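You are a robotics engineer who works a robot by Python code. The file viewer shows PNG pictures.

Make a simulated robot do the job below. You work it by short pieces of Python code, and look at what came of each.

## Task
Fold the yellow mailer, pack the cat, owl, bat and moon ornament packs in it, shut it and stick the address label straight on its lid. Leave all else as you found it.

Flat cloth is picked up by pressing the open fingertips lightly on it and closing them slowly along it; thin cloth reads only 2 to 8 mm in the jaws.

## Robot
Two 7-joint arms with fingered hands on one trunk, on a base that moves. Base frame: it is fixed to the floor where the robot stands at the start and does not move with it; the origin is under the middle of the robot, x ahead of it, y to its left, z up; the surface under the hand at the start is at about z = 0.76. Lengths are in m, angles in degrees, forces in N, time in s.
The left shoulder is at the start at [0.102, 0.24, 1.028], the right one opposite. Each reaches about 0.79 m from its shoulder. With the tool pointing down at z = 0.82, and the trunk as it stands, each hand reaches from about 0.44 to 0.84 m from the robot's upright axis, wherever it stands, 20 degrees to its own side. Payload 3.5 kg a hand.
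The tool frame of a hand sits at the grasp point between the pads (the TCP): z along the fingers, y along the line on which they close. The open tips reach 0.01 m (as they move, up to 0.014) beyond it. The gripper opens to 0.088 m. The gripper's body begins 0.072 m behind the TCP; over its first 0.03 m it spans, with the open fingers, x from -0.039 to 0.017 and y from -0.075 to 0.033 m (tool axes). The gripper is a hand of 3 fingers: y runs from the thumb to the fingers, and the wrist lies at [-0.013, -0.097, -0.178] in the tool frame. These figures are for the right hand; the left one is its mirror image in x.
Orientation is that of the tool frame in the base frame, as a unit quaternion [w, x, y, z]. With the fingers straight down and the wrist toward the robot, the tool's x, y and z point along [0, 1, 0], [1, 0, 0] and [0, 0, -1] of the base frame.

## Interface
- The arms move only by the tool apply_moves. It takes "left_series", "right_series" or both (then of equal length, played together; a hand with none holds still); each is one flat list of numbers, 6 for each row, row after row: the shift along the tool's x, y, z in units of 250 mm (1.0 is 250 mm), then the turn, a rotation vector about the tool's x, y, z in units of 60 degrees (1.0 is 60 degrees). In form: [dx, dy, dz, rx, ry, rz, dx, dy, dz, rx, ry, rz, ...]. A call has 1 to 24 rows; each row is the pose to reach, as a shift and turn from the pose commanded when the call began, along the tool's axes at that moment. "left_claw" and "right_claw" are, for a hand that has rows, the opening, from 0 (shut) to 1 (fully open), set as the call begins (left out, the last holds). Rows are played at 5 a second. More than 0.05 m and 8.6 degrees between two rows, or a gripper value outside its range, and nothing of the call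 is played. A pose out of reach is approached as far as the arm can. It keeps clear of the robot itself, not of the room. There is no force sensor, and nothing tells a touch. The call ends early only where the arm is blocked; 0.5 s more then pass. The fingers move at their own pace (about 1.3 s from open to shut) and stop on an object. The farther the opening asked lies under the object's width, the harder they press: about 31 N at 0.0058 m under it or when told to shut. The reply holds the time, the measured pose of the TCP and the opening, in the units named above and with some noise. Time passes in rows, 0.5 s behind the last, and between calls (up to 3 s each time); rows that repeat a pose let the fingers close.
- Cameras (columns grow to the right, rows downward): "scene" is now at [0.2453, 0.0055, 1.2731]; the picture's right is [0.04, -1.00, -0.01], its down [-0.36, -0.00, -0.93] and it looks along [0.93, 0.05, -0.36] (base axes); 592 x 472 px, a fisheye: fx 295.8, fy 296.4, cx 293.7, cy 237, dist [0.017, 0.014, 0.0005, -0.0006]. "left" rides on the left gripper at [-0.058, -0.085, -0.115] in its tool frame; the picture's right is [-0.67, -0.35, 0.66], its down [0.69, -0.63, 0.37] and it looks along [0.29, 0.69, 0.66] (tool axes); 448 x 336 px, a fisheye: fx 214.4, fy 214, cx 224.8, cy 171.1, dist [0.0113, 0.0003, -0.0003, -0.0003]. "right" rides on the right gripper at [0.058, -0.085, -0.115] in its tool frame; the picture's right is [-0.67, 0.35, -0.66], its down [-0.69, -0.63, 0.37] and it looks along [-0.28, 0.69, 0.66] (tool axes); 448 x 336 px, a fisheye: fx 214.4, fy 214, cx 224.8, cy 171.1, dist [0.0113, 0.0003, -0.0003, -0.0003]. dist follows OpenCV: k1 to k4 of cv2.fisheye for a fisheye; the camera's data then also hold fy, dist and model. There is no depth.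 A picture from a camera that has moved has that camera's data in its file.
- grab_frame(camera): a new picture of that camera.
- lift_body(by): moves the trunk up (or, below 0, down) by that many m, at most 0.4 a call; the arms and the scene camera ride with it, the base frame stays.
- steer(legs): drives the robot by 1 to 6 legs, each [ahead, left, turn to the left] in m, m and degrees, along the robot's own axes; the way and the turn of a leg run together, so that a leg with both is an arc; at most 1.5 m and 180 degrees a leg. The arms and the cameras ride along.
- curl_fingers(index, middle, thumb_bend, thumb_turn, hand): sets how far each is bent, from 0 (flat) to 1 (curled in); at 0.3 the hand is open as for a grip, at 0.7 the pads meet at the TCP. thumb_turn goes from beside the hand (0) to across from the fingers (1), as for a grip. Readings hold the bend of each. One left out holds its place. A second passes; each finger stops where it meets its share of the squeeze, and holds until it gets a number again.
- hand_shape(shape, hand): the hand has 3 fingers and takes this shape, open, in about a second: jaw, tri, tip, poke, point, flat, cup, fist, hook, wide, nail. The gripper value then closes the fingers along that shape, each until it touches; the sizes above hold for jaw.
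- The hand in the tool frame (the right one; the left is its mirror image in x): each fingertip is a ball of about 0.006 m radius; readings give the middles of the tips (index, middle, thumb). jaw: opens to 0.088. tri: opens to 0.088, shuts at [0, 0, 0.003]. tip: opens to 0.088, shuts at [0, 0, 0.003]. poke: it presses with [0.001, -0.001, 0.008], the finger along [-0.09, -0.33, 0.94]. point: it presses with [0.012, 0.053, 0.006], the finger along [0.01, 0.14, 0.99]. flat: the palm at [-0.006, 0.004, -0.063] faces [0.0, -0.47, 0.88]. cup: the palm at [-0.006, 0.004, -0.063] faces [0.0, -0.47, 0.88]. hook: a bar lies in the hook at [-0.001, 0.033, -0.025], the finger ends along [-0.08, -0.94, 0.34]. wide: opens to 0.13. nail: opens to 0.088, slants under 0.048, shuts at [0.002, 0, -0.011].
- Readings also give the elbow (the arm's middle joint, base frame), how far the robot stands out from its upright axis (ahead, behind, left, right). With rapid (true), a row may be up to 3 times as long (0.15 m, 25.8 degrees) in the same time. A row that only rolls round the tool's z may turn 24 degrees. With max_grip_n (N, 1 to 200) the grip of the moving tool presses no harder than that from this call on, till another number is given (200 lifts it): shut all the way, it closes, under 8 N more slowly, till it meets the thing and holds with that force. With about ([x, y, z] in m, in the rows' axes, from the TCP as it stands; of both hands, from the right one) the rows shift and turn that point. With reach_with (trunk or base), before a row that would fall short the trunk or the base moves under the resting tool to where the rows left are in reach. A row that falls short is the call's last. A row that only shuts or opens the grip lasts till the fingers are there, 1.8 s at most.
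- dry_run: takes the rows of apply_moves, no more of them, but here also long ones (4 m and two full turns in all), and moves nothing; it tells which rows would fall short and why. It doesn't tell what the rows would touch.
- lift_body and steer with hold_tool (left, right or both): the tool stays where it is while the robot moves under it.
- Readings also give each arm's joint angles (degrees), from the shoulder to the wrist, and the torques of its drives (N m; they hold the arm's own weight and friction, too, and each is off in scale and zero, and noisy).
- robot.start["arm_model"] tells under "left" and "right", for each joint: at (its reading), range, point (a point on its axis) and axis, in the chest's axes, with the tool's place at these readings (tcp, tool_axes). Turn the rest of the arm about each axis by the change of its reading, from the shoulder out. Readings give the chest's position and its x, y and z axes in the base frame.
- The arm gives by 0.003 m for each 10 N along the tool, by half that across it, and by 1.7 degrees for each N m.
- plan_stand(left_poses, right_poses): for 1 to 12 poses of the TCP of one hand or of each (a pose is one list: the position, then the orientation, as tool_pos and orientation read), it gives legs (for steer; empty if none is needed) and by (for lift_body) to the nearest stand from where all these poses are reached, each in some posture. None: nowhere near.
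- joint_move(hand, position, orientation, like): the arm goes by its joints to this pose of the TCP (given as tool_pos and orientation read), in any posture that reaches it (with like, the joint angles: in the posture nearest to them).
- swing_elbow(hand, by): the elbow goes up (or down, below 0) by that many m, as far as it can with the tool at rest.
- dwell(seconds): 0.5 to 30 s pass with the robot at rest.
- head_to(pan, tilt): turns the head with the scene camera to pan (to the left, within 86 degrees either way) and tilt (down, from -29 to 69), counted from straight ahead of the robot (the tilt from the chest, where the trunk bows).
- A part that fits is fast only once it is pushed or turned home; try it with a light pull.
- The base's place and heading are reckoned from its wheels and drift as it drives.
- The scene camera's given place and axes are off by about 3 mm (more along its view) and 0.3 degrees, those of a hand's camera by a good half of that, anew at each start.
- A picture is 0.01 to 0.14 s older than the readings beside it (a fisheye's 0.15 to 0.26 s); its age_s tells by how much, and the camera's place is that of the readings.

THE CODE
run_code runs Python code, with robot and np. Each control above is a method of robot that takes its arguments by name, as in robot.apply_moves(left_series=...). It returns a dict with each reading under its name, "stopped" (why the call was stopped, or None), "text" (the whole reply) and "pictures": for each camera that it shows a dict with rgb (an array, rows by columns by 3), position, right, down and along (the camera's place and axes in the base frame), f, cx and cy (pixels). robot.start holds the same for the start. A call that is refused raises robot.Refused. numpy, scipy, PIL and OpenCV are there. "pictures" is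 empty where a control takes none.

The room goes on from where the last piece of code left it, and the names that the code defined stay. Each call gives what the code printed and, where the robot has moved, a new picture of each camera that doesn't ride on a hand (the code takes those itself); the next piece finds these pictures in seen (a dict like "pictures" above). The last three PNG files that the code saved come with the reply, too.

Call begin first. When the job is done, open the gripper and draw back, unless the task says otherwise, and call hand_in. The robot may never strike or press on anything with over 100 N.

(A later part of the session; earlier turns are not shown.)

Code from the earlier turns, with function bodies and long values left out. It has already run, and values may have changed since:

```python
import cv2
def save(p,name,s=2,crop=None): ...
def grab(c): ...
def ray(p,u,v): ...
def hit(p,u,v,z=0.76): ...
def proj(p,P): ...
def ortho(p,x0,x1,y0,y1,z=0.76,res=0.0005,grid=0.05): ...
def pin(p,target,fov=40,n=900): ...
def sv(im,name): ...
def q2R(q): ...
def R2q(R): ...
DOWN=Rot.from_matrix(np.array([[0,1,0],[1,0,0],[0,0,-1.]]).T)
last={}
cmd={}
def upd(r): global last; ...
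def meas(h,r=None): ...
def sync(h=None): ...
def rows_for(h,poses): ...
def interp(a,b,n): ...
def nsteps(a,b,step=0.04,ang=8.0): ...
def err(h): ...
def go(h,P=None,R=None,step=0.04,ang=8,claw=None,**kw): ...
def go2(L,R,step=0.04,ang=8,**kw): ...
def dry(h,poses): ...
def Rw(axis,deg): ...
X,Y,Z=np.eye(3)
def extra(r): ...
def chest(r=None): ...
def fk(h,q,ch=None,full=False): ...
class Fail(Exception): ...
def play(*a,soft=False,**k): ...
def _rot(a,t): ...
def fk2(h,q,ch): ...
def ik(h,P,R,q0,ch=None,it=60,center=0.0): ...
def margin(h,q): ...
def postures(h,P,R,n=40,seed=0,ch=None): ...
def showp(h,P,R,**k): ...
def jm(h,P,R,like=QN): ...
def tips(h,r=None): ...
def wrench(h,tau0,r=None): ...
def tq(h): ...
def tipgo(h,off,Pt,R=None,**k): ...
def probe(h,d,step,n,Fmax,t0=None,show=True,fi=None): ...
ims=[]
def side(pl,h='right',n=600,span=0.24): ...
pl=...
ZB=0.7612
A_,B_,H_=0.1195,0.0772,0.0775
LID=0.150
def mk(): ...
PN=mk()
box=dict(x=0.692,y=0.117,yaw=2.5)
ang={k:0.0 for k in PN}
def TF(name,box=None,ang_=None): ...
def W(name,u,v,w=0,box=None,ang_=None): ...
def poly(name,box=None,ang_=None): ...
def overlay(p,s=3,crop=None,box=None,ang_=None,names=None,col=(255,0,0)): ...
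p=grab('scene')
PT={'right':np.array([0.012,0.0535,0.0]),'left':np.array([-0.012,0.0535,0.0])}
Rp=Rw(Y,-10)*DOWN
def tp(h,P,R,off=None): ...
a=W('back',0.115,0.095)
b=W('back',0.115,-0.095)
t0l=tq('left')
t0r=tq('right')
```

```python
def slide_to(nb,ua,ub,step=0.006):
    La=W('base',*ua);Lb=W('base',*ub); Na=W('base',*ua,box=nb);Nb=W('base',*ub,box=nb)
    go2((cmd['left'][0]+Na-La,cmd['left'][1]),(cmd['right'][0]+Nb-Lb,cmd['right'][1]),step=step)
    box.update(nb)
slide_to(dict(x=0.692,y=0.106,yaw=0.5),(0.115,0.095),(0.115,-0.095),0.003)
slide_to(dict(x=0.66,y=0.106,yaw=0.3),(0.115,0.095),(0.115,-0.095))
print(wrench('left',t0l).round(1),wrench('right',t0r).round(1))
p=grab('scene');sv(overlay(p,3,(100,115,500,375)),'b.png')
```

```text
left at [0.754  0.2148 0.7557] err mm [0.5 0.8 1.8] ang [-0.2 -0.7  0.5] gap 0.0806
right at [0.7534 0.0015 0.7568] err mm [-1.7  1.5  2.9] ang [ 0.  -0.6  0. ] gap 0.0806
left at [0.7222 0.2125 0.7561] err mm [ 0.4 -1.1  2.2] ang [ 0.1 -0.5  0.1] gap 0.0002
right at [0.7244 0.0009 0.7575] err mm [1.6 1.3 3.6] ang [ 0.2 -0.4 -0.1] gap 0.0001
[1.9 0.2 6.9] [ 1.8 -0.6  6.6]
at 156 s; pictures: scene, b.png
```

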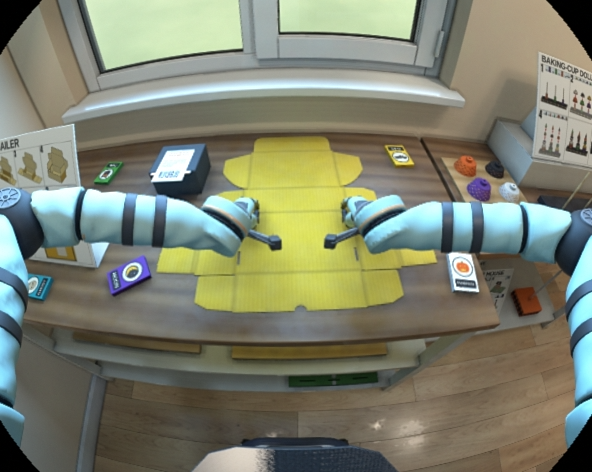

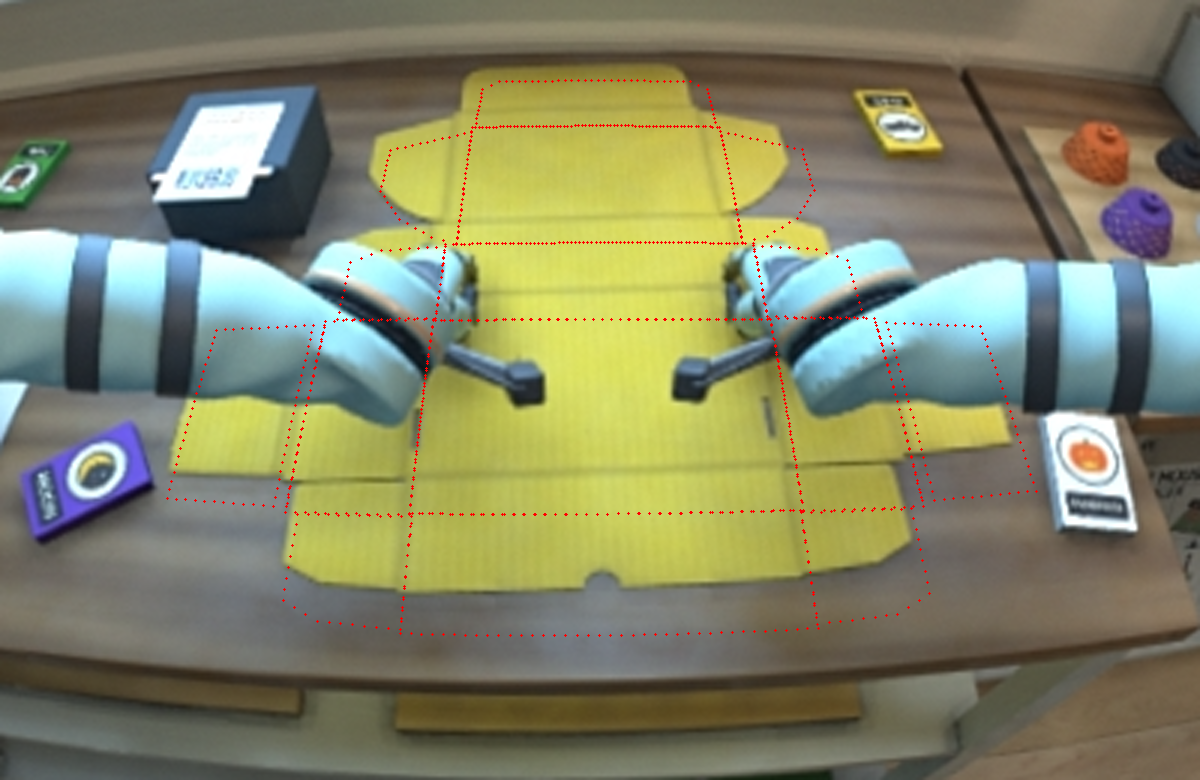

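```python
box.update(x=0.688,y=0.1155,yaw=2.2)
go2((cmd['left'][0]+[0,0,0.04],DOWN),(cmd['right'][0]+[0,0,0.04],DOWN))
for h in('left','right'): upd(robot.hand_shape(shape='flat',hand=h))
upd(robot.dwell(seconds=0.5))
FL={'right':np.array([-0.009,0.090,-0.0175]),'left':np.array([0.009,0.090,-0.0175])}
print(last['left_fingertips'],last['right_fingertips'])
a=W('back',0.125,0.105); b=W('back',0.125,-0.105)
go2(tp('left',a+[0,0,0.04],DOWN,FL['left']),tp('right',b+[0,0,0.04],DOWN,FL['right']))
go2(tp('left',a+[0,0,0.011],DOWN,FL['left']),tp('right',b+[0,0,0.011],DOWN,FL['right']),step=0.01)
t0l=tq('left');t0r=tq('right')
probe('left',-Z,0.0015,10,4,t0l,fi=1)
probe('right',-Z,0.0015,10,4,t0r,fi=1)
slide_to(dict(x=0.683,y=0.106,yaw=0.5),(0.115,0.095),(0.115,-0.095),0.003)
print(wrench('left',t0l).round(1),wrench('right',t0r).round(1))
slide_to(dict(x=0.665,y=0.106,yaw=0.3),(0.115,0.095),(0.115,-0.095))
print(wrench('left',t0l).round(1),wrench('right',t0r).round(1))
p=grab('scene');sv(overlay(p,3,(100,115,500,375)),'b.png')
```

```text
left at [0.7214 0.2125 0.7928] err mm [-0.4 -1.1 -1.1] ang [-0.   0.3 -0. ] gap 0.0806
right at [0.7226 0.0016 0.7939] err mm [-0.2  2.  -0. ] ang [ 0.1  0.1 -0.2] gap 0.0804
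[[-0.0083, 0.0782, -0.0168], [0.0092, 0.0888, -0.0163], [-0.0339, 0.0468, -0.0387]] [[0.0094, 0.0814, -0.0211], [-0.009, 0.0891, -0.0161], [0.0348, 0.0459, -0.0392]]
left at [0.7187 0.215  0.784 ] err mm [-0.2 -1.2  0.3] ang [0.2 0.2 0. ] gap 0.0
right at [0.7267 0.0246 0.7836] err mm [-0.2  0.2 -0.1] ang [ 0.1 -0.1 -0.2] gap 0.0804
left at [0.7185 0.2168 0.7533] err mm [-0.4  0.6 -1.4] ang [-0.   0.2 -0. ] gap 0.0
right at [0.728  0.025  0.7534] err mm [ 1.1  0.6 -1.3] ang [ 0.1  0.1 -0.2] gap 0.0804
cmd [0.7189 0.2162 0.7532] meas [0.7188 0.2171 0.7528] F [-0.3  0.5  0.2] [0.8076 0.2266 0.7688]
cmd [0.7189 0.2162 0.7517] meas [0.7175 0.2162 0.7502] F [-0.7  1.3  1.8] [0.8065 0.225  0.767 ]
cmd [0.7189 0.2162 0.7502] meas [0.7186 0.2166 0.7504] F [-0.7  1.   2.9] [0.8077 0.2267 0.7679]
cmd [0.7189 0.2162 0.7487] meas [0.7187 0.2163 0.7494] F [-0.4  1.   3.6] [0.8083 0.2247 0.7663]
cmd [0.7189 0.2162 0.7472] meas [0.7192 0.2162 0.749 ] F [0.3 0.9 4.3] [0.8079 0.2256 0.7659]
cmd [0.7269 0.0244 0.7532] meas [0.7286 0.025  0.7526] F [-0.3 -0.1  0.1] [0.8177 0.0157 0.7688]
cmd [0.7269 0.0244 0.7517] meas [0.728  0.0241 0.7508] F [-1.  -0.9  1.2] [0.8175 0.0154 0.7681]
cmd [0.7269 0.0244 0.7502] meas [0.7264 0.0251 0.7497] F [-0.6 -0.3  2. ] [0.8159 0.0164 0.7672]
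cmd [0.7269 0.0244 0.7487] meas [0.7264 0.0252 0.7492] F [-1.2 -0.6  3.6] [0.8158 0.0166 0.7672]
cmd [0.7269 0.0244 0.7472] meas [0.7279 0.024  0.7482] F [-2.1 -1.8  6.5] [0.8176 0.015  0.7675]
left at [0.7176 0.2059 0.7494] err mm [0.8 2.5 2.2] ang [ 0.1 -0.9  0.6] gap 0.0805
right at [0.7196 0.0111 0.7499] err mm [ 0.4 -0.3  2.7] ang [-0.1 -0.7  0.2] gap 0.0804
[1.5 4.  5.9] [-0.1  1.4  6.1]
left at [0.7006 0.2026 0.7507] err mm [ 1.5 -0.4  3.5] ang [ 0.1 -0.7  0.2] gap 0.0805
right at [0.7021 0.0103 0.7501] err mm [ 1.2 -0.7  2.9] ang [-0.1 -0.7  0. ] gap 0.0804
[ 4.5 -0.3  5.4] [ 1.6 -0.3  5.8]
at 171 s; pictures: scene, b.png
```

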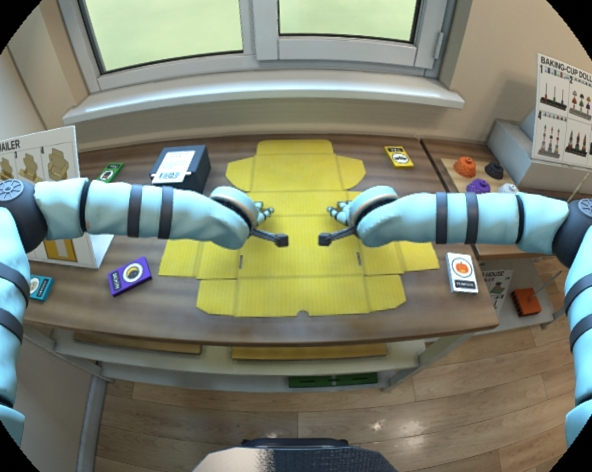

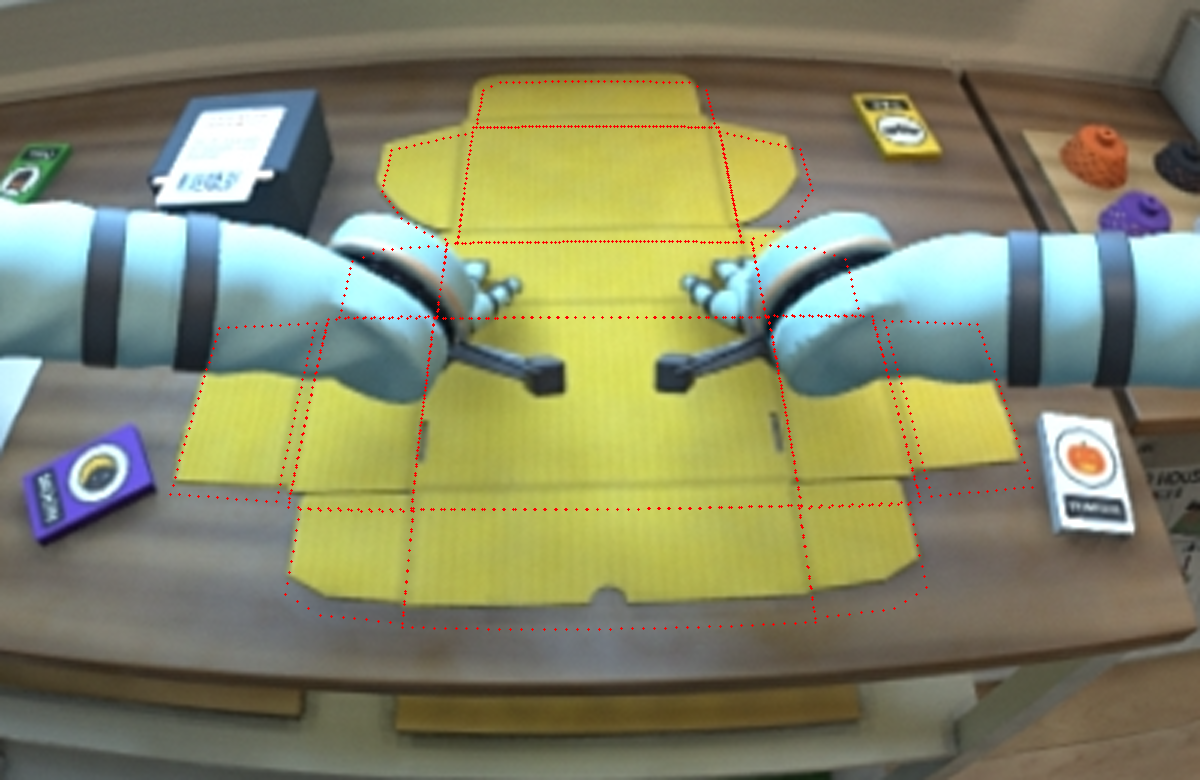

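```python
from scipy.optimize import minimize
from scipy.ndimage import map_coordinates, gaussian_filter
def yellow(p):
    im=p['rgb'].astype(float); y=(np.minimum(im[...,0],im[...,1])-im[...,2])/(im.max(-1)+20)
    return np.clip((y-0.12)/0.3,0,1)
def fit_flat(p,names,b0=None):
    Ym=gaussian_filter(yellow(p),0.6); b0=dict(b0 or box)
    pts=[];nr=[]
    for n in names:
        V=np.array(PN[n][3]); c=V.mean(0)
        for i in range(len(V)):
            a,b=V[i],V[(i+1)%len(V)]; t=(b-a)/np.linalg.norm(b-a); m=np.array([t[1],-t[0]])
            if m@(a-c)<0:m=-m
            for q in np.linspace(a,b,max(2,int(np.linalg.norm(b-a)/0.005))): pts.append(q);nr.append(m)
    pts=np.array(pts);nr=np.array(nr)
    def sc(x,d):
        c,s=np.cos(np.radians(x[2])),np.sin(np.radians(x[2])); Rm=np.array([[c,-s],[s,c]]); tot=0
        for sg in(1,-1):
            Q=(pts-sg*d*nr)@Rm.T+x[:2]/100; uv=proj(p,np.c_[Q,np.full(len(Q),ZB)])
            tot+=sg*map_coordinates(Ym,[uv[:,1],uv[:,0]],order=1).sum()
        return -tot
    x=np.array([b0['x']*100,b0['y']*100,b0['yaw']])
    for d in(0.012,0.005,0.002):
        x=minimize(sc,x,args=(d,),method='Nelder-Mead',options=dict(initial_simplex=x+np.vstack([np.zeros(3),np.eye(3)*d*100]))).x
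    return dict(x=round(x[0]/100,4),y=round(x[1]/100,4),yaw=round(x[2],2))
go2((cmd['left'][0]+[0,0.13,0.07],DOWN),(cmd['right'][0]+[0,-0.13,0.07],DOWN))
for h in('left','right'): upd(robot.hand_shape(shape='nail',hand=h))
play(L=[cmd['left']],R=[cmd['right']],lc=0.5,rc=0.5)
p=grab('scene'); box.update(fit_flat(p,list(PN))); print(box); print(last['left_fingertips'],last['right_fingertips'])
sv(overlay(p,3,(100,115,500,375)),'b.png')
```

```text
left at [0.6987 0.3334 0.8182] err mm [-0.4  0.4  1. ] ang [0. 0. 0.] gap 0.0805
right at [ 0.6991 -0.1161  0.8181] err mm [-1.8  2.9  0.9] ang [0.1 0.2 0. ] gap 0.0804
left at [0.6961 0.3337 0.8187] err mm [-3.   0.7  1.5] ang [0. 0. 0.] gap 0.0436
right at [ 0.6994 -0.1159  0.8184] err mm [-1.5  3.1  1.2] ang [0.1 0.2 0. ] gap 0.044
{'x': np.float64(0.68), 'y': np.float64(0.1086), 'yaw': np.float64(1.62)}
[[-0.0003, 0.0279, -0.011], [0.0071, -0.003, -0.0393], [-0.0017, -0.028, -0.0108]] [[0.0006, 0.0272, -0.0109], [-0.0085, -0.0039, -0.0401], [0.0004, -0.0276, -0.0119]]
at 176 s; pictures: scene, b.png
```

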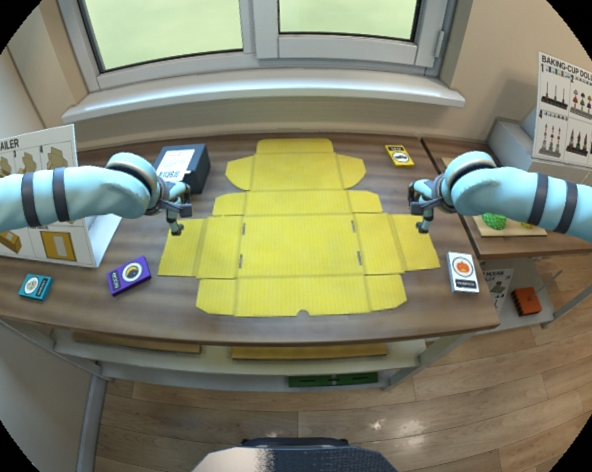

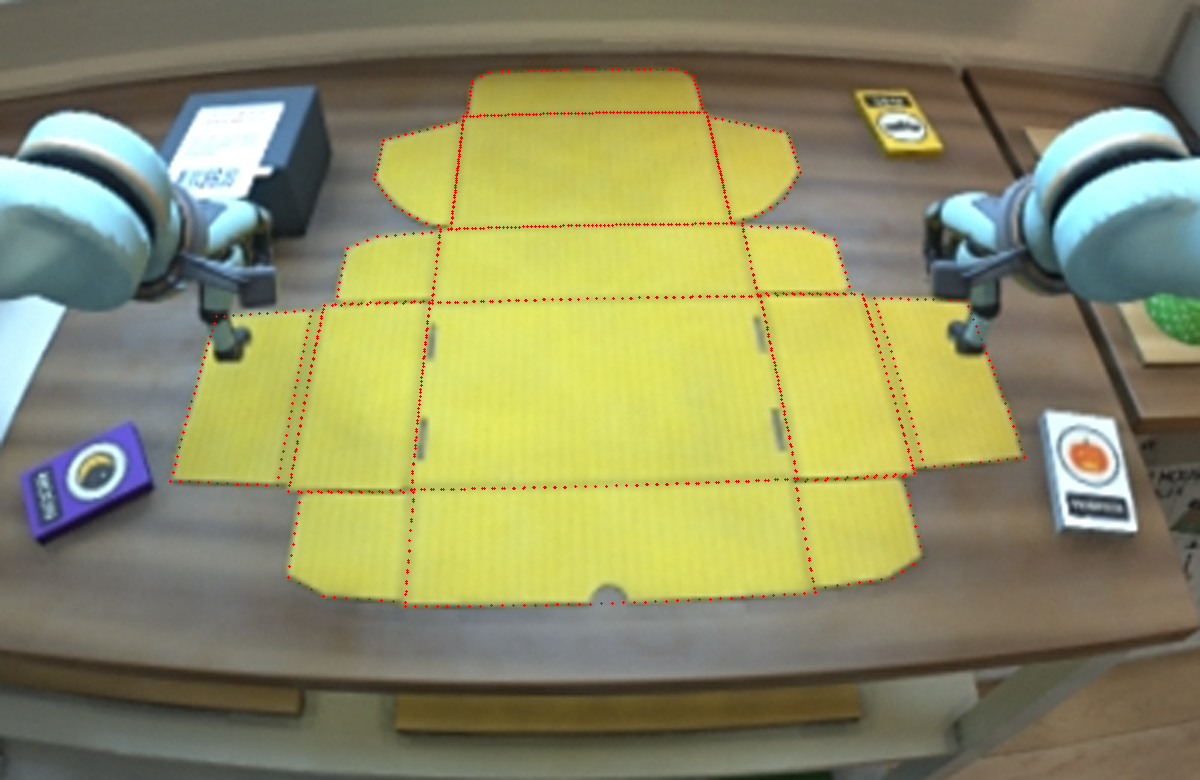

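```python
IX=np.array([0,0.0277,-0.011])
Rn=Rw(Y,8)*DOWN
a=W('inL',0.088,0.235); b=W('inR',0.088,-0.235)
go2(tp('left',a+[0,0,0.04],Rn,IX),tp('right',b+[0,0,0.04],Rn,IX))
go2(tp('left',a+[0,0,0.011],Rn,IX),tp('right',b+[0,0,0.011],Rn,IX),step=0.01)
t0l=tq('left');t0r=tq('right')
probe('left',-Z,0.001,10,2.5,t0l,fi=0)
probe('right',-Z,0.001,10,2.5,t0r,fi=0)
xl=cmd['left'][0][0]
go2((cmd['left'][0]+[-0.035,0,0],Rn),([xl-0.035,cmd['right'][0][1],cmd['right'][0][2]],Rn),step=0.004)
print(wrench('left',t0l).round(1),wrench('right',t0r).round(1),tips('left')[0],tips('right')[0])
p=grab('scene'); box['x']-=0.025; box.update(fit_flat(p,list(PN))); print(box)
sv(overlay(p,3,(100,115,500,375)),'b.png')
```

```text
left at [0.7319 0.3469 0.797 ] err mm [-0.5  0.9  2.8] ang [-0.2 -0.   0. ] gap 0.0436
right at [ 0.7432 -0.122   0.7936] err mm [-2.4  1.8 -0.6] ang [0.  0.1 0.2] gap 0.044
left at [0.7322 0.3466 0.7646] err mm [-0.2  0.6 -0.6] ang [-0.1  0.   0. ] gap 0.0436
right at [ 0.7445 -0.1223  0.7667] err mm [-1.1  1.5  1.5] ang [0.  0.1 0.2] gap 0.044
cmd [0.7324 0.346  0.7642] meas [0.7322 0.3466 0.7646] F [ 0.7  0.5 -1.2] [0.7614 0.3463 0.7716]
cmd [0.7324 0.346  0.7632] meas [0.7317 0.3448 0.7644] F [ 1.1 -0.1 -1.2] [0.7609 0.3445 0.7714]
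cmd [0.7324 0.346  0.7622] meas [0.7328 0.347  0.7623] F [ 3.  -1.5 -2.2] [0.762  0.3467 0.7693]
cmd [0.7324 0.346  0.7612] meas [0.7313 0.3473 0.7618] F [-0.5  0.2 -0. ] [0.7605 0.347  0.7688]
cmd [0.7324 0.346  0.7602] meas [0.7322 0.3465 0.76  ] F [ 0.1  0.1 -0.3] [0.7614 0.3462 0.767 ]
cmd [0.7324 0.346  0.7592] meas [0.7322 0.3465 0.7599] F [ 1.7 -0.4 -2.2] [0.7614 0.3462 0.7669]
cmd [0.7324 0.346  0.7582] meas [0.7302 0.3474 0.7589] F [ 1.2 -0.2  0.2] [0.7587 0.3473 0.7654]
cmd [0.7324 0.346  0.7572] meas [0.7304 0.3474 0.759 ] F [1.6 0.1 1.6] [0.7589 0.3473 0.7656]
cmd [0.7324 0.346  0.7562] meas [0.7306 0.3475 0.7586] F [0.7 0.8 4.5] [0.7586 0.3466 0.7662]
cmd [ 0.7456 -0.1238  0.7642] meas [ 0.745  -0.1224  0.7641] F [-0.2  0.2 -0.4] [ 0.7735 -0.1217  0.7711]
cmd [ 0.7456 -0.1238  0.7632] meas [ 0.7456 -0.1242  0.7642] F [-1.2 -0.2  0.4] [ 0.774  -0.1235  0.7712]
cmd [ 0.7456 -0.1238  0.7622] meas [ 0.7436 -0.1244  0.7628] F [-1.5 -0.4  0.4] [ 0.772  -0.1237  0.7698]
cmd [ 0.7456 -0.1238  0.7612] meas [ 0.7452 -0.1242  0.7613] F [-1.7 -0.4  1. ] [ 0.7736 -0.1235  0.7683]
cmd [ 0.7456 -0.1238  0.7602] meas [ 0.7449 -0.123   0.7592] F [ 0.5  0.4 -1.1] [ 0.7733 -0.1223  0.7662]
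cmd [ 0.7456 -0.1238  0.7592] meas [ 0.7448 -0.123   0.7593] F [-1.2  0.   0.4] [ 0.7732 -0.1223  0.7663]
cmd [ 0.7456 -0.1238  0.7582] meas [ 0.7439 -0.1237  0.7583] F [ 2.3  0.9 -0.8] [ 0.7723 -0.123   0.7653]
cmd [ 0.7456 -0.1238  0.7572] meas [ 0.7437 -0.1237  0.758 ] F [2.  1.3 1.5] [ 0.7721 -0.1231  0.765 ]
cmd [ 0.7456 -0.1238  0.7562] meas [ 0.7456 -0.1235  0.7593] F [-0.9 -0.1  5.6] [ 0.7734 -0.1232  0.767 ]
left at [0.7002 0.3441 0.7606] err mm [ 2.8 -1.9  4.4] ang [-0.2 -0.5 -0.1] gap 0.0437
right at [ 0.6986 -0.1242  0.7593] err mm [ 1.2 -0.4  3.1] ang [ 0.1 -0.3 -0.1] gap 0.0435
[ 5.1 -1.3  5.5] [1.5 0.5 6.5] [0.72967663 0.34478461 0.76773089] [ 0.7263894  -0.12395204  0.76704518]
{'x': np.float64(0.6497), 'y': np.float64(0.1097), 'yaw': np.float64(0.22)}
at 190 s; pictures: scene, b.png
```

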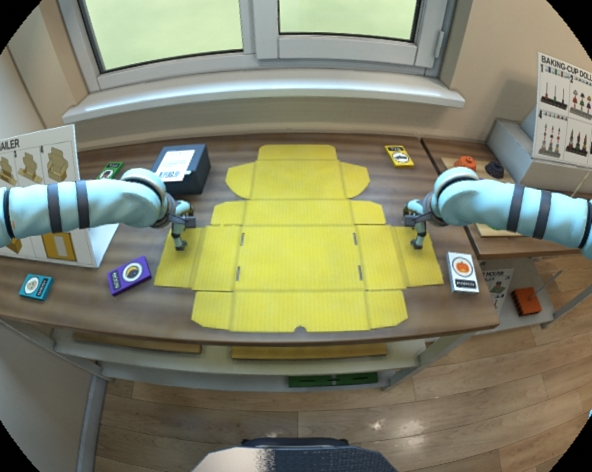

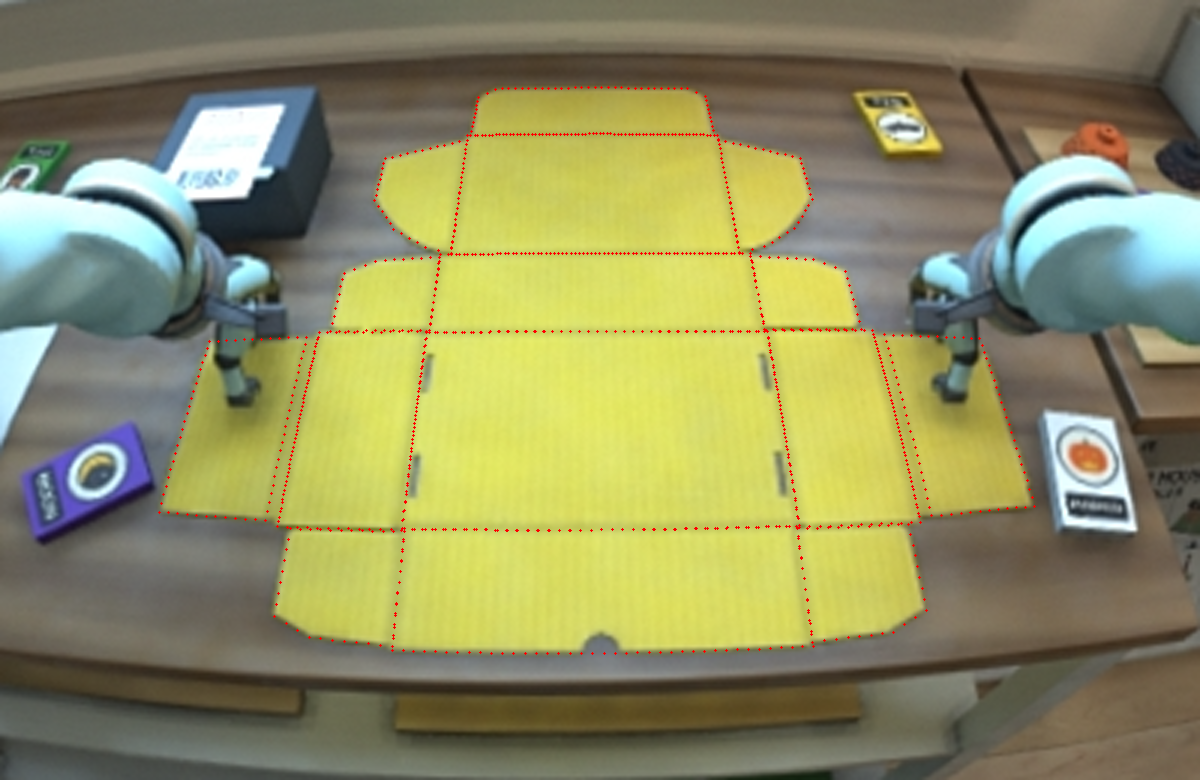

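```python
for i in range(3):
    go2((cmd['left'][0]+[-0.04,0,0.0002],Rn),(cmd['right'][0]+[-0.04,0,0.0002],Rn),step=0.005)
    print(wrench('left',t0l).round(1),wrench('right',t0r).round(1))
go2((cmd['left'][0]+[0.006,0,0.0],Rn),(cmd['right'][0]+[0.006,0,0.0],Rn),step=0.005)
go2((cmd['left'][0]+[0.02,0,0.12],DOWN),(cmd['right'][0]+[0.02,0,0.12],DOWN),step=0.02)
upd(robot.head_to(pan=0,tilt=45))
p=grab('scene'); box['x']-=0.12; box.update(fit_flat(p,[n for n in PN if n not in('front','feL','feR')])); print(box)
sv(overlay(p,3,(80,80,510,420)),'b.png')
```

```text
left at [0.6584 0.3462 0.7605] err mm [1.  0.2 4.1] ang [-0.1 -0.5 -0.1] gap 0.0437
right at [ 0.6576 -0.1239  0.7586] err mm [ 0.2 -0.1  2.2] ang [ 0.1 -0.3 -0.1] gap 0.0433
[ 3.  -0.3  5.9] [1.7 0.  7.9]
left at [0.6178 0.3464 0.7598] err mm [0.4 0.4 3.2] ang [-0.  -0.4 -0.1] gap 0.0435
right at [ 0.618  -0.125   0.7592] err mm [ 0.6 -1.2  2.6] ang [ 0.  -0.4  0.1] gap 0.0446
[5.7 0.1 6.5] [ 2.  -0.1  9.4]
left at [0.576  0.3462 0.759 ] err mm [-1.4  0.2  2.2] ang [-0.1 -0.5 -0.1] gap 0.0432
right at [ 0.5801 -0.1232  0.7592] err mm [2.7 0.6 2.4] ang [ 0.  -0.4  0.1] gap 0.0439
[4.8 0.8 9.4] [ 6.8  1.3 12.9]
left at [0.5821 0.3452 0.759 ] err mm [-1.3 -0.8  2.2] ang [-0.1 -0.3 -0.1] gap 0.0409
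right at [ 0.581  -0.124   0.7576] err mm [-2.4 -0.2  0.8] ang [ 0.2 -0.1  0.1] gap 0.0417
left at [0.6012 0.3468 0.8773] err mm [-2.2  0.8  0.5] ang [-0.3  0.  -0.2] gap 0.0439
right at [ 0.6019 -0.1239  0.8777] err mm [-1.5 -0.1  0.9] ang [ 0.2 -0.1  0.1] gap 0.0446
{'x': np.float64(0.5267), 'y': np.float64(0.1086), 'yaw': np.float64(0.79)}
at 200 s; pictures: scene, b.png
```

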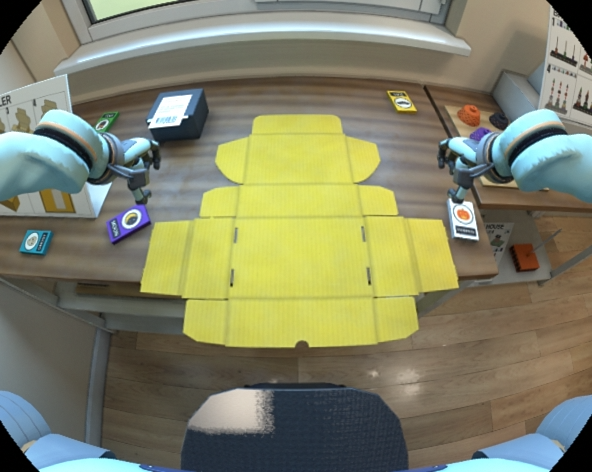

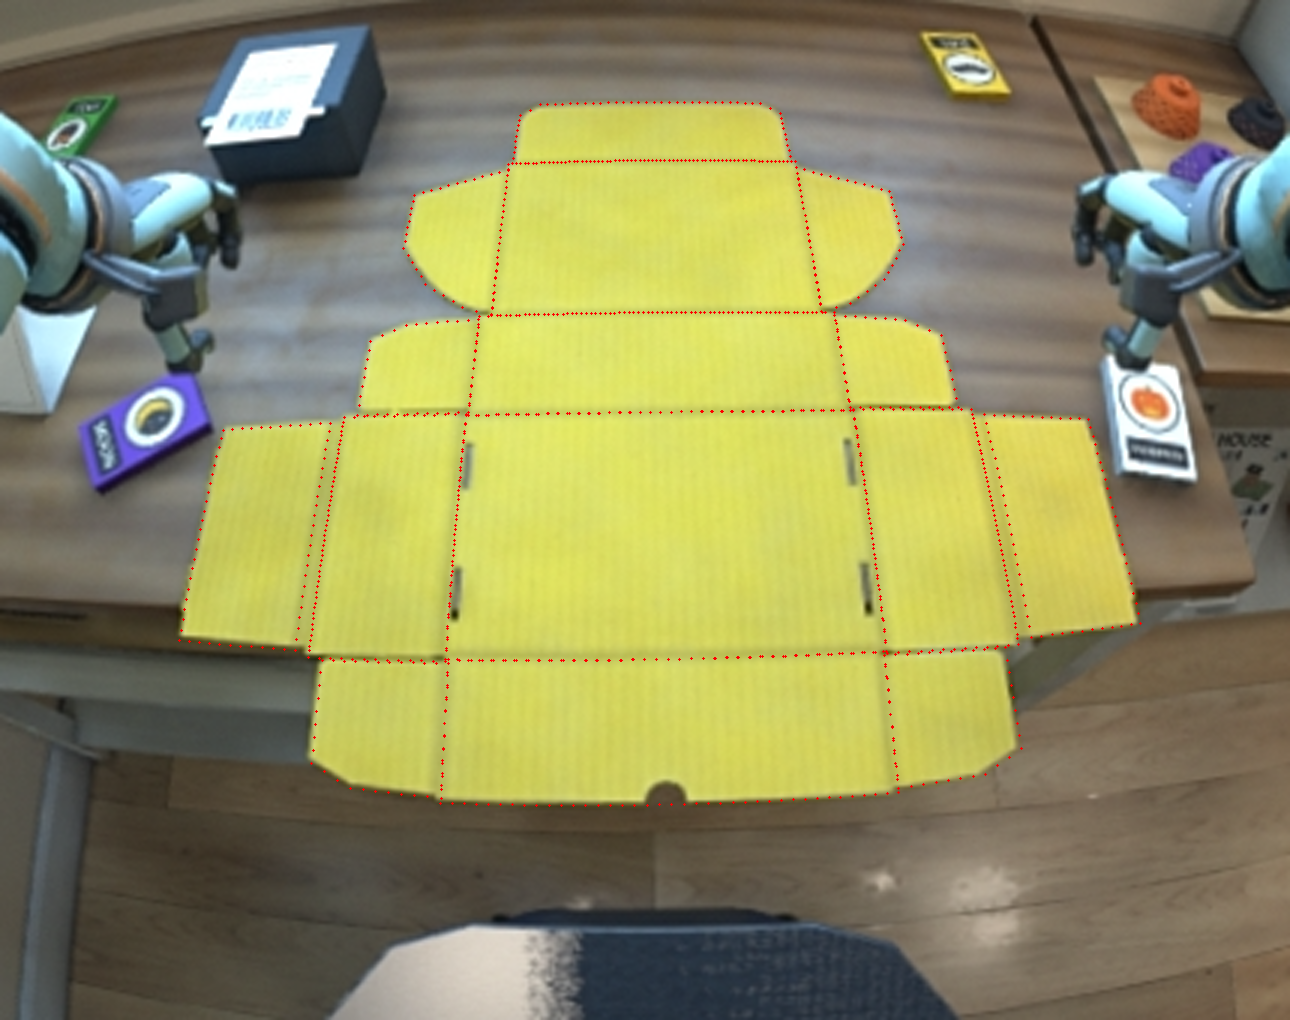

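```python
r=upd(robot.steer(legs=[[-0.18,-0.012,0]])); sync(); print(extra(r),r['robot x, y, heading'],r['stopped'])
go2(([0.45,0.36,0.95],DOWN),([0.45,-0.14,0.95],DOWN))
upd(robot.hand_shape(shape='jaw',hand='left'));upd(robot.hand_shape(shape='flat',hand='right'))
upd(robot.head_to(pan=0,tilt=35))
p=grab('scene'); box.update(fit_flat(p,list(PN))); print(box)
sv(overlay(p,3,(100,100,500,400)),'b.png')
Rh=Rw(Z,-75)*DOWN
showp('left',[0.535,0.15,0.77],Rh)
for pit,P in((-37,[0.39,0.04,0.75]),(-25,[0.444,0.04,0.82]),(-5,[0.49,0.04,0.81])):
    Rr=Rw(Z,25)*Rw(Y,pit)*DOWN; print(pit); showp('right',tp('right',P,Rr,FL['right'])[0],Rr)
print(last['right_joint angles'])
```

```text
{} [-0.0851, 0.1101, -0.1] None
left at [0.45   0.3607 0.9482] err mm [ 0.   0.7 -1.8] ang [-0.2 -0.1  0.2] gap 0.0441
right at [ 0.4519 -0.1401  0.9506] err mm [ 1.9 -0.1  0.6] ang [ 0.2 -0.1 -0. ] gap 0.0446
{'x': np.float64(0.5251), 'y': np.float64(0.1092), 'yaw': np.float64(0.83)}
[ 85.  40. -65.  71. 115. -64. -18.] margin 49 elbow [0.31 0.44 0.97]
[  82.   39.  -60.   71. -105.   67.  127.] margin 45 elbow [0.31 0.44 0.96]
[ 108.   41. -109.   71.  -46.   38.  117.] margin 38 elbow [0.32 0.41 1.07]
[  65.   10.   -5.   70.   82. -110.  -11.] margin 33 elbow [0.27 0.34 0.85]
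[ 77. -19.  49.  71. 128. 128.  56.] margin 4 elbow [0.25 0.2  0.88]
[ 125.   29. -144.   70. -143.  -36.  -85.] margin 3 elbow [0.32 0.34 1.13]
-37
[-11.   1. -17. 126.  31. -33. -21.] margin 18 elbow [-0.11 -0.13  0.75]
[  1.  28. -34. 126. -16. -34.  48.] margin 18 elbow [-0.05 -0.26  0.76]
[ 27.  51. -64. 127. -30. -59. 100.] margin 17 elbow [ 0.09 -0.34  0.82]
[  34.   53.  -72.  128.  116.   66. -108.] margin 16 elbow [ 0.12 -0.34  0.84]
[ 53.  55. -94. 128. -23. -81. 127.] margin 16 elbow [ 0.19 -0.33  0.88]
[ -15.  -14.  -10.  125. -154.   42.  115.] margin 9 elbow [-0.12 -0.06  0.76]
[  88.   40. -134.  127.    2. -115.  169.] margin 3 elbow [ 0.3  -0.23  0.96]
-25
[ 12.   9. -17. 136.  30. -80.  24.] margin 8 elbow [ 0.01 -0.17  0.73]
[ 30.  45. -40. 137.  23. -76.  69.] margin 7 elbow [ 0.12 -0.32  0.81]
[ 69.  64. -83. 139.  15. -78. 112.] margin 5 elbow [ 0.22 -0.34  0.96]
[  78.   64.  -93.  139.  149.   79. -104.] margin 5 elbow [ 0.24 -0.33  0.99]
-5
[  34.    7.  -10.  127.   54. -123.   45.] margin 17 elbow [ 0.13 -0.14  0.75]
[ 56.  51. -45. 128.  62. -93.  78.] margin 16 elbow [ 0.22 -0.31  0.89]
[ 85.  64. -80. 129.  56. -72.  95.] margin 15 elbow [ 0.26 -0.32  1.02]
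[ 33. -10.  -1. 127. 136. 126. 120.] margin 13 elbow [ 0.11 -0.06  0.75]
[  92.   65.  -89.  129. -164.   68. -118.] margin 0 elbow [ 0.26 -0.32  1.05]
[109.6, 89.5, -80.4, 122.5, 97.5, -80.1, 86.8]
at 207 s; pictures: scene, b.png
```

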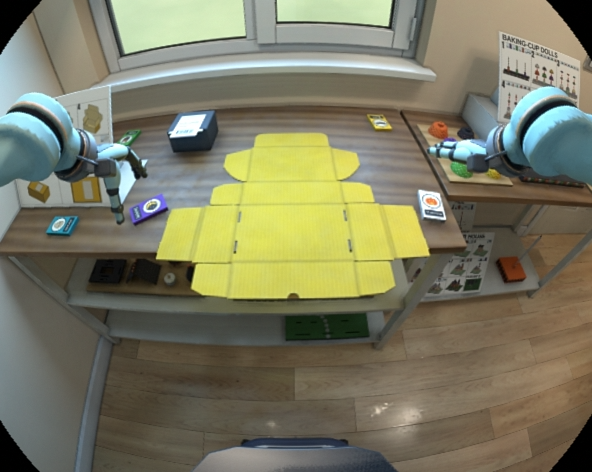

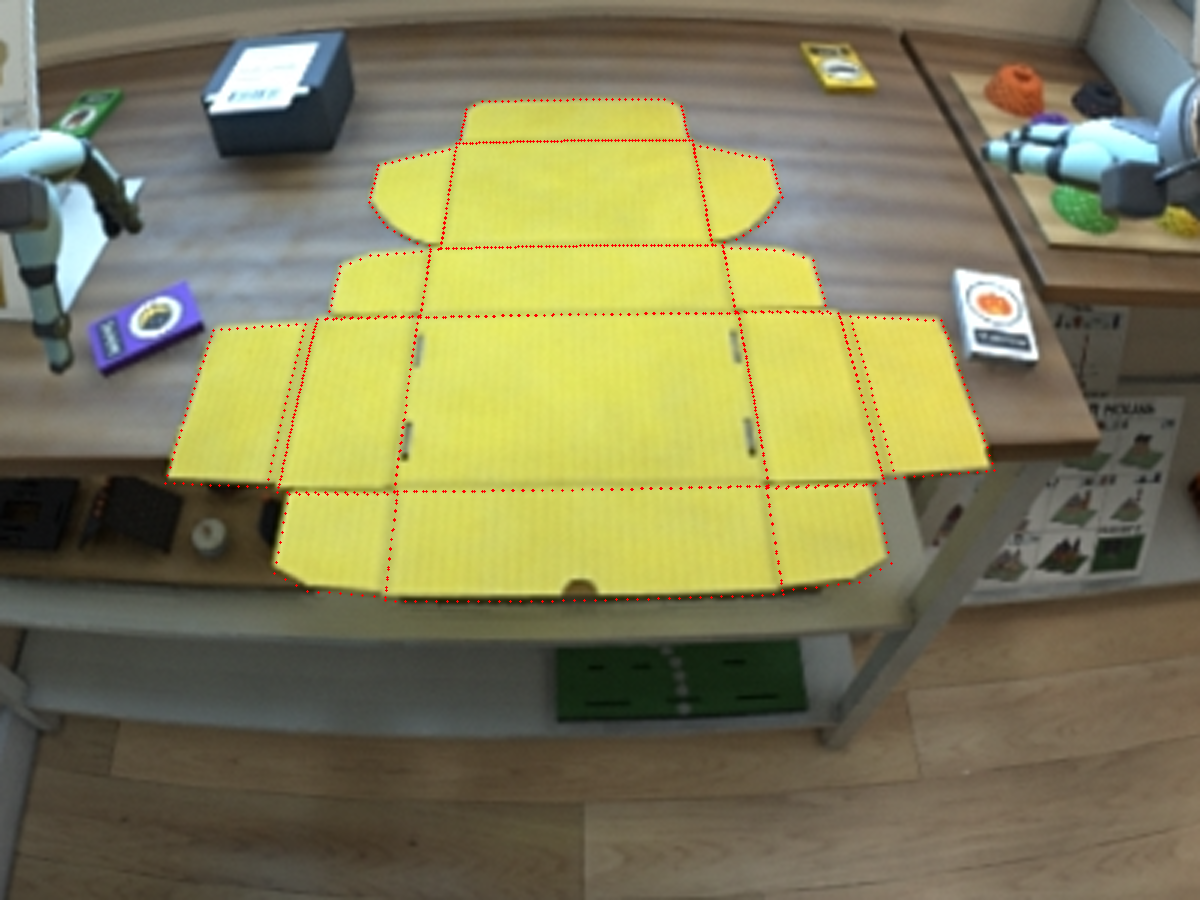

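```python
upd(robot.hand_shape(shape='nail',hand='right'))
go('left',[0.545,0.16,0.85],Rh,claw=1)
go('left',[0.545,0.16,0.777],step=0.02)
t0l=tq('left')
probe('left',-Z,0.002,8,13,t0l,show=False); print(wrench('left',t0l).round(1),cmd['left'][0],last['left_joint angles'],last['left_elbow'])
Rr=Rw(Y,-25)*DOWN
go('right',[0.39,0.0,0.85],Rr,claw=0.54)
print(last['right_fingertips'],last['right_joint angles'])
TH=np.array(last['right_fingertips'][2])
tipgo('right',TH,[0.350,0.03,0.79],Rr)
tipgo('right',TH,[0.350,0.03,0.749],Rr,step=0.02)
print(tips('right'),last['right_joint angles'])
pr=grab('right'); sv(overlay(pr,3),'a.png')
```

```text
left at [0.5453 0.1627 0.8464] err mm [ 0.3  2.7 -3.6] ang [0.3 0.  0.1] gap 0.0808
left at [0.5466 0.1596 0.7755] err mm [ 1.6 -0.4 -1.5] ang [ 0.2 -0.1  0.1] gap 0.0808
[-1.6  3.  13.3] [0.545 0.16  0.767] [90.6, 43.0, -76.4, 69.5, 124.5, -55.7, -25.0] [0.3127, 0.4405, 1.0042]
right at [3.918e-01 1.000e-04 8.509e-01] err mm [1.8 0.1 0.9] ang [ 0.1 -0.1 -0.2] gap 0.0487
[[-0.0004, 0.0297, -0.0107], [-0.0068, -0.0034, -0.0393], [-0.0001, -0.0303, -0.011]] [97.4, 57.3, -92.1, 143.8, 60.0, -123.1, 155.3]
right at [0.383  0.0308 0.7944] err mm [0.9 0.7 1.6] ang [-0.   0.1 -0.3] gap 0.0489
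right at [0.3814 0.0321 0.7507] err mm [-0.7  2.  -1.1] ang [-0.   0.1 -0.3] gap 0.0489
[[0.40382896 0.03161059 0.77291356]
 [0.36173442 0.02540334 0.78491564]
 [0.34928544 0.03214153 0.74791551]] [75.1, 44.6, -89.1, 132.3, 41.6, -126.8, 150.2]
at 221 s; pictures: scene, a.png
```

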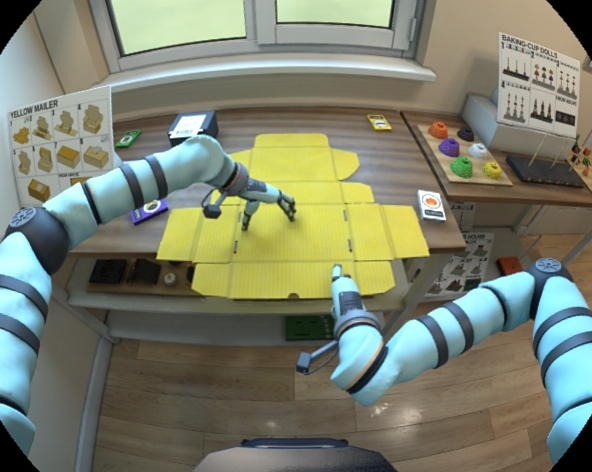

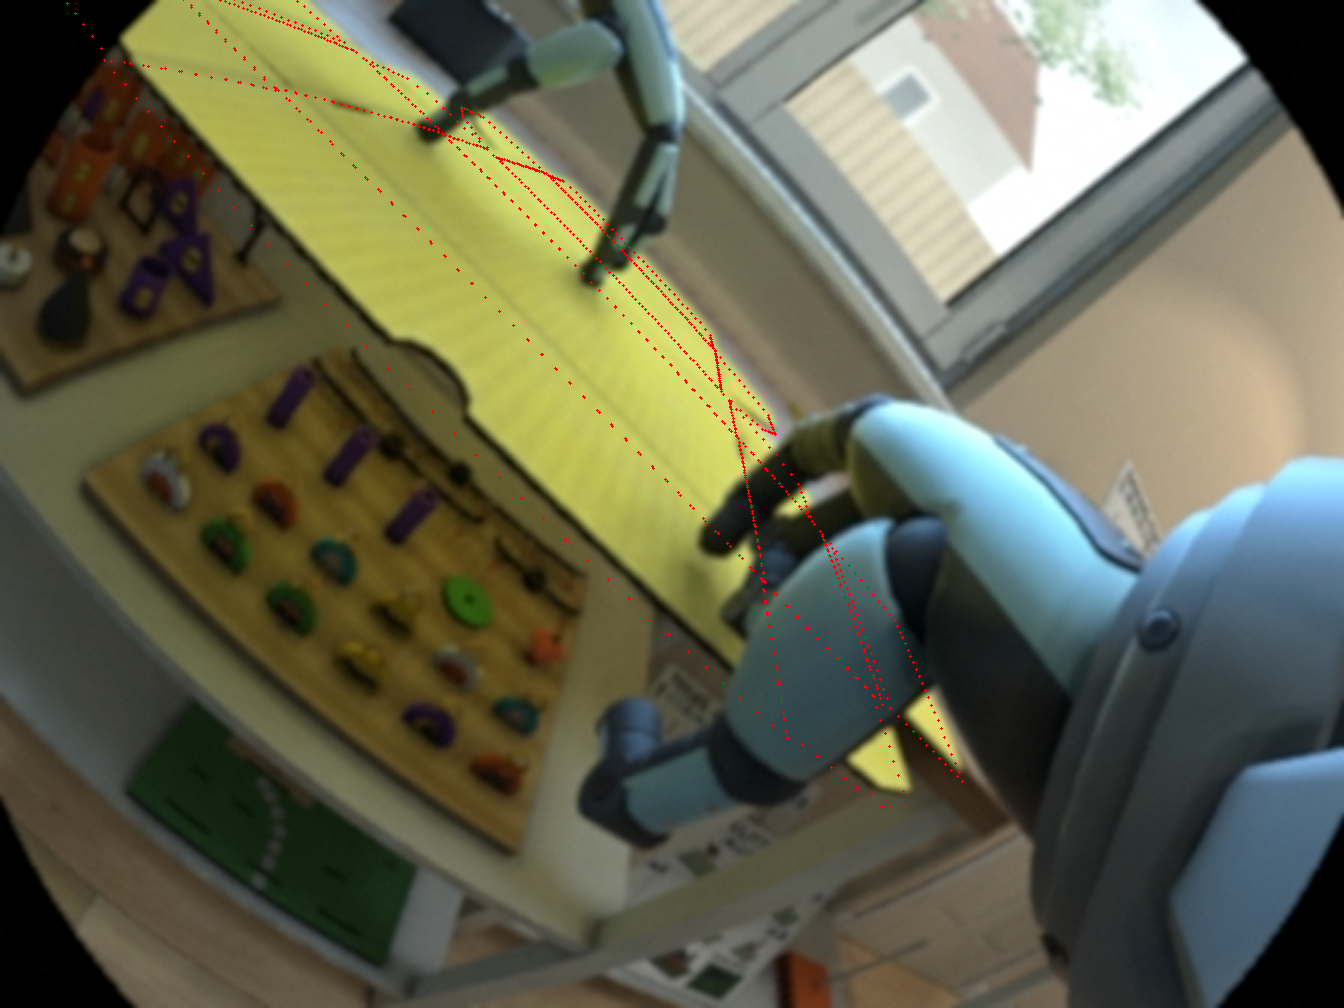

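```python
box['x']=0.530
def Wa(name,u,v,w,**a): return W(name,u,v,w,ang_={**ang,**a})
def path(h,off,pts,Rs,step=0.01,ang_=6,**k):
    S=[];cur=cmd[h]
    for i,Pt in enumerate(pts):
        R=Rs[i] if isinstance(Rs,list) else Rs
        b=(np.array(Pt,float)-R.apply(off),R); S+=interp(cur,b,nsteps(cur,b,step,ang_)); cur=b
    return play(L=S,**k) if h=='left' else play(R=S,**k)
path('right',TH,[Wa('front',-B_-0.064,-0.078,-0.011,front=0)],Rr)
t0r=tq('right')
for a0,a1 in((0,20),(20,45),(45,70),(70,90)):
    path('right',TH,[Wa('front',-B_-0.064,-0.078,-0.0075,front=a) for a in np.arange(a0+5,a1+1,5)],Rr,verbose=False)
    print(a1,wrench('right',t0r).round(1),wrench('left',t0l).round(1),last['right_joint angles'])
ang['front']=90
pr=grab('right'); sv(overlay(pr,2),'a.png')
p=grab('scene'); sv(overlay(p,3,(100,100,500,400)),'b.png')
```

```text
right at [0.4215 0.0289 0.7528] err mm [-0.6 -0.4 -0.2] ang [-0.   0.1 -0.3] gap 0.0489
20 [ 1.3 -0.7 -2.2] [ 2.3  0.4 12.3] [82.5, 48.1, -87.9, 129.1, 43.7, -116.7, 144.8]
45 [-2.4 -2.4 -3.7] [ 0.6  4.5 17.3] [84.9, 49.6, -84.8, 129.4, 47.2, -115.3, 141.9]
70 [-4.6 -2.6 -1.2] [ 4.7 -0.4 13.3] [88.4, 51.2, -83.6, 127.0, 48.9, -110.2, 138.0]
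90 [-4.2 -0.6 -2.9] [ 4.2 -0.3 12.3] [90.5, 51.4, -83.7, 123.1, 48.5, -104.9, 134.6]
at 231 s; pictures: scene, a.png, b.png
```

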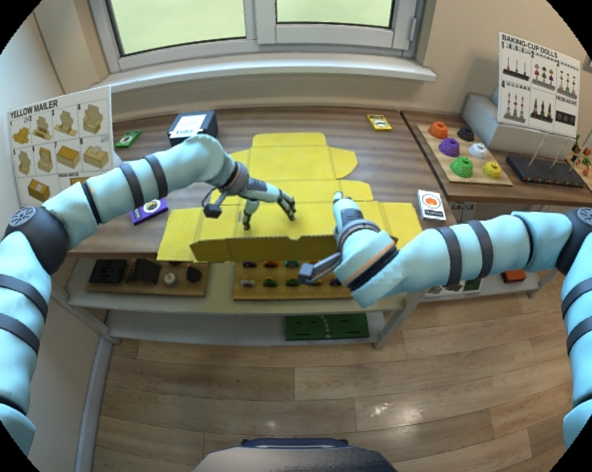

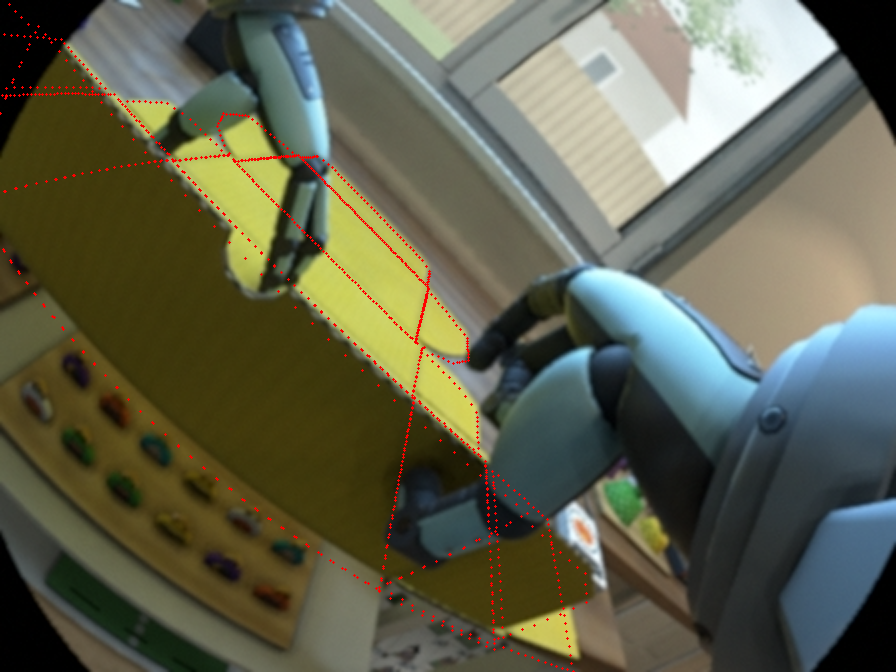

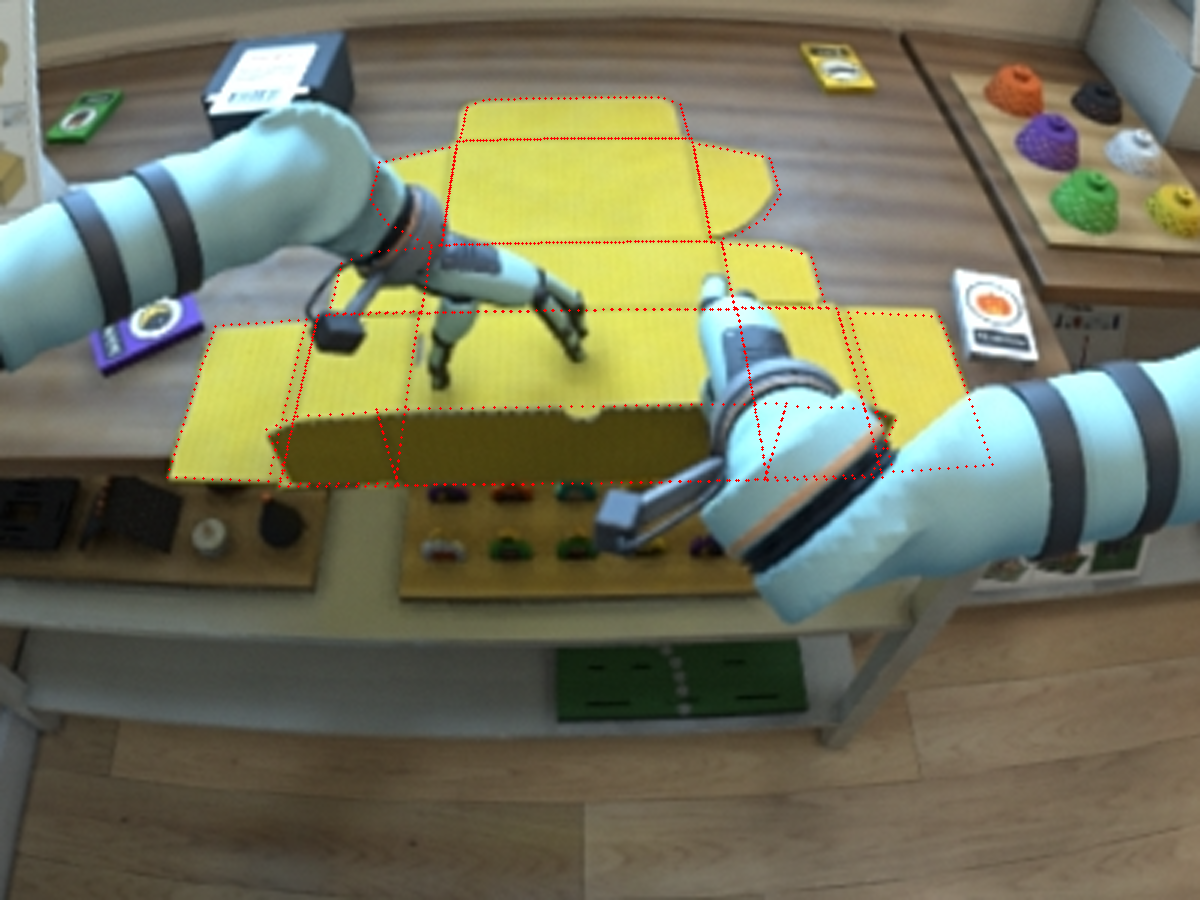

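```python
for a0,a1 in((90,80),(80,70),(70,60),(60,45),(45,25)):
    path('right',TH,[Wa('front',-B_-0.064,-0.078,-0.0075,front=a) for a in np.arange(a0-5,a1-1,-5)],Rr,verbose=False)
    print(a1,wrench('right',t0r).round(1),wrench('left',t0l).round(1))
ang['front']=60
pr=grab('right'); sv(overlay(pr,2),'a.png')
p=grab('scene'); sv(overlay(p,3,(100,100,500,400)),'b.png')
```

```text
80 [-3.8 -2.7  1.7] [ 2.   0.4 11. ]
70 [-0.4 -0.9  1. ] [ 2.5 -0.  10. ]
60 [-1.6 -2.4  2.6] [ 3.  -0.3  9.8]
45 [ 0.2 -0.3  0.8] [ 1.2  0.9 10.7]
25 [ 1.6 -1.7  4.2] [2.1 0.2 9.9]
at 239 s; pictures: scene, a.png, b.png
```

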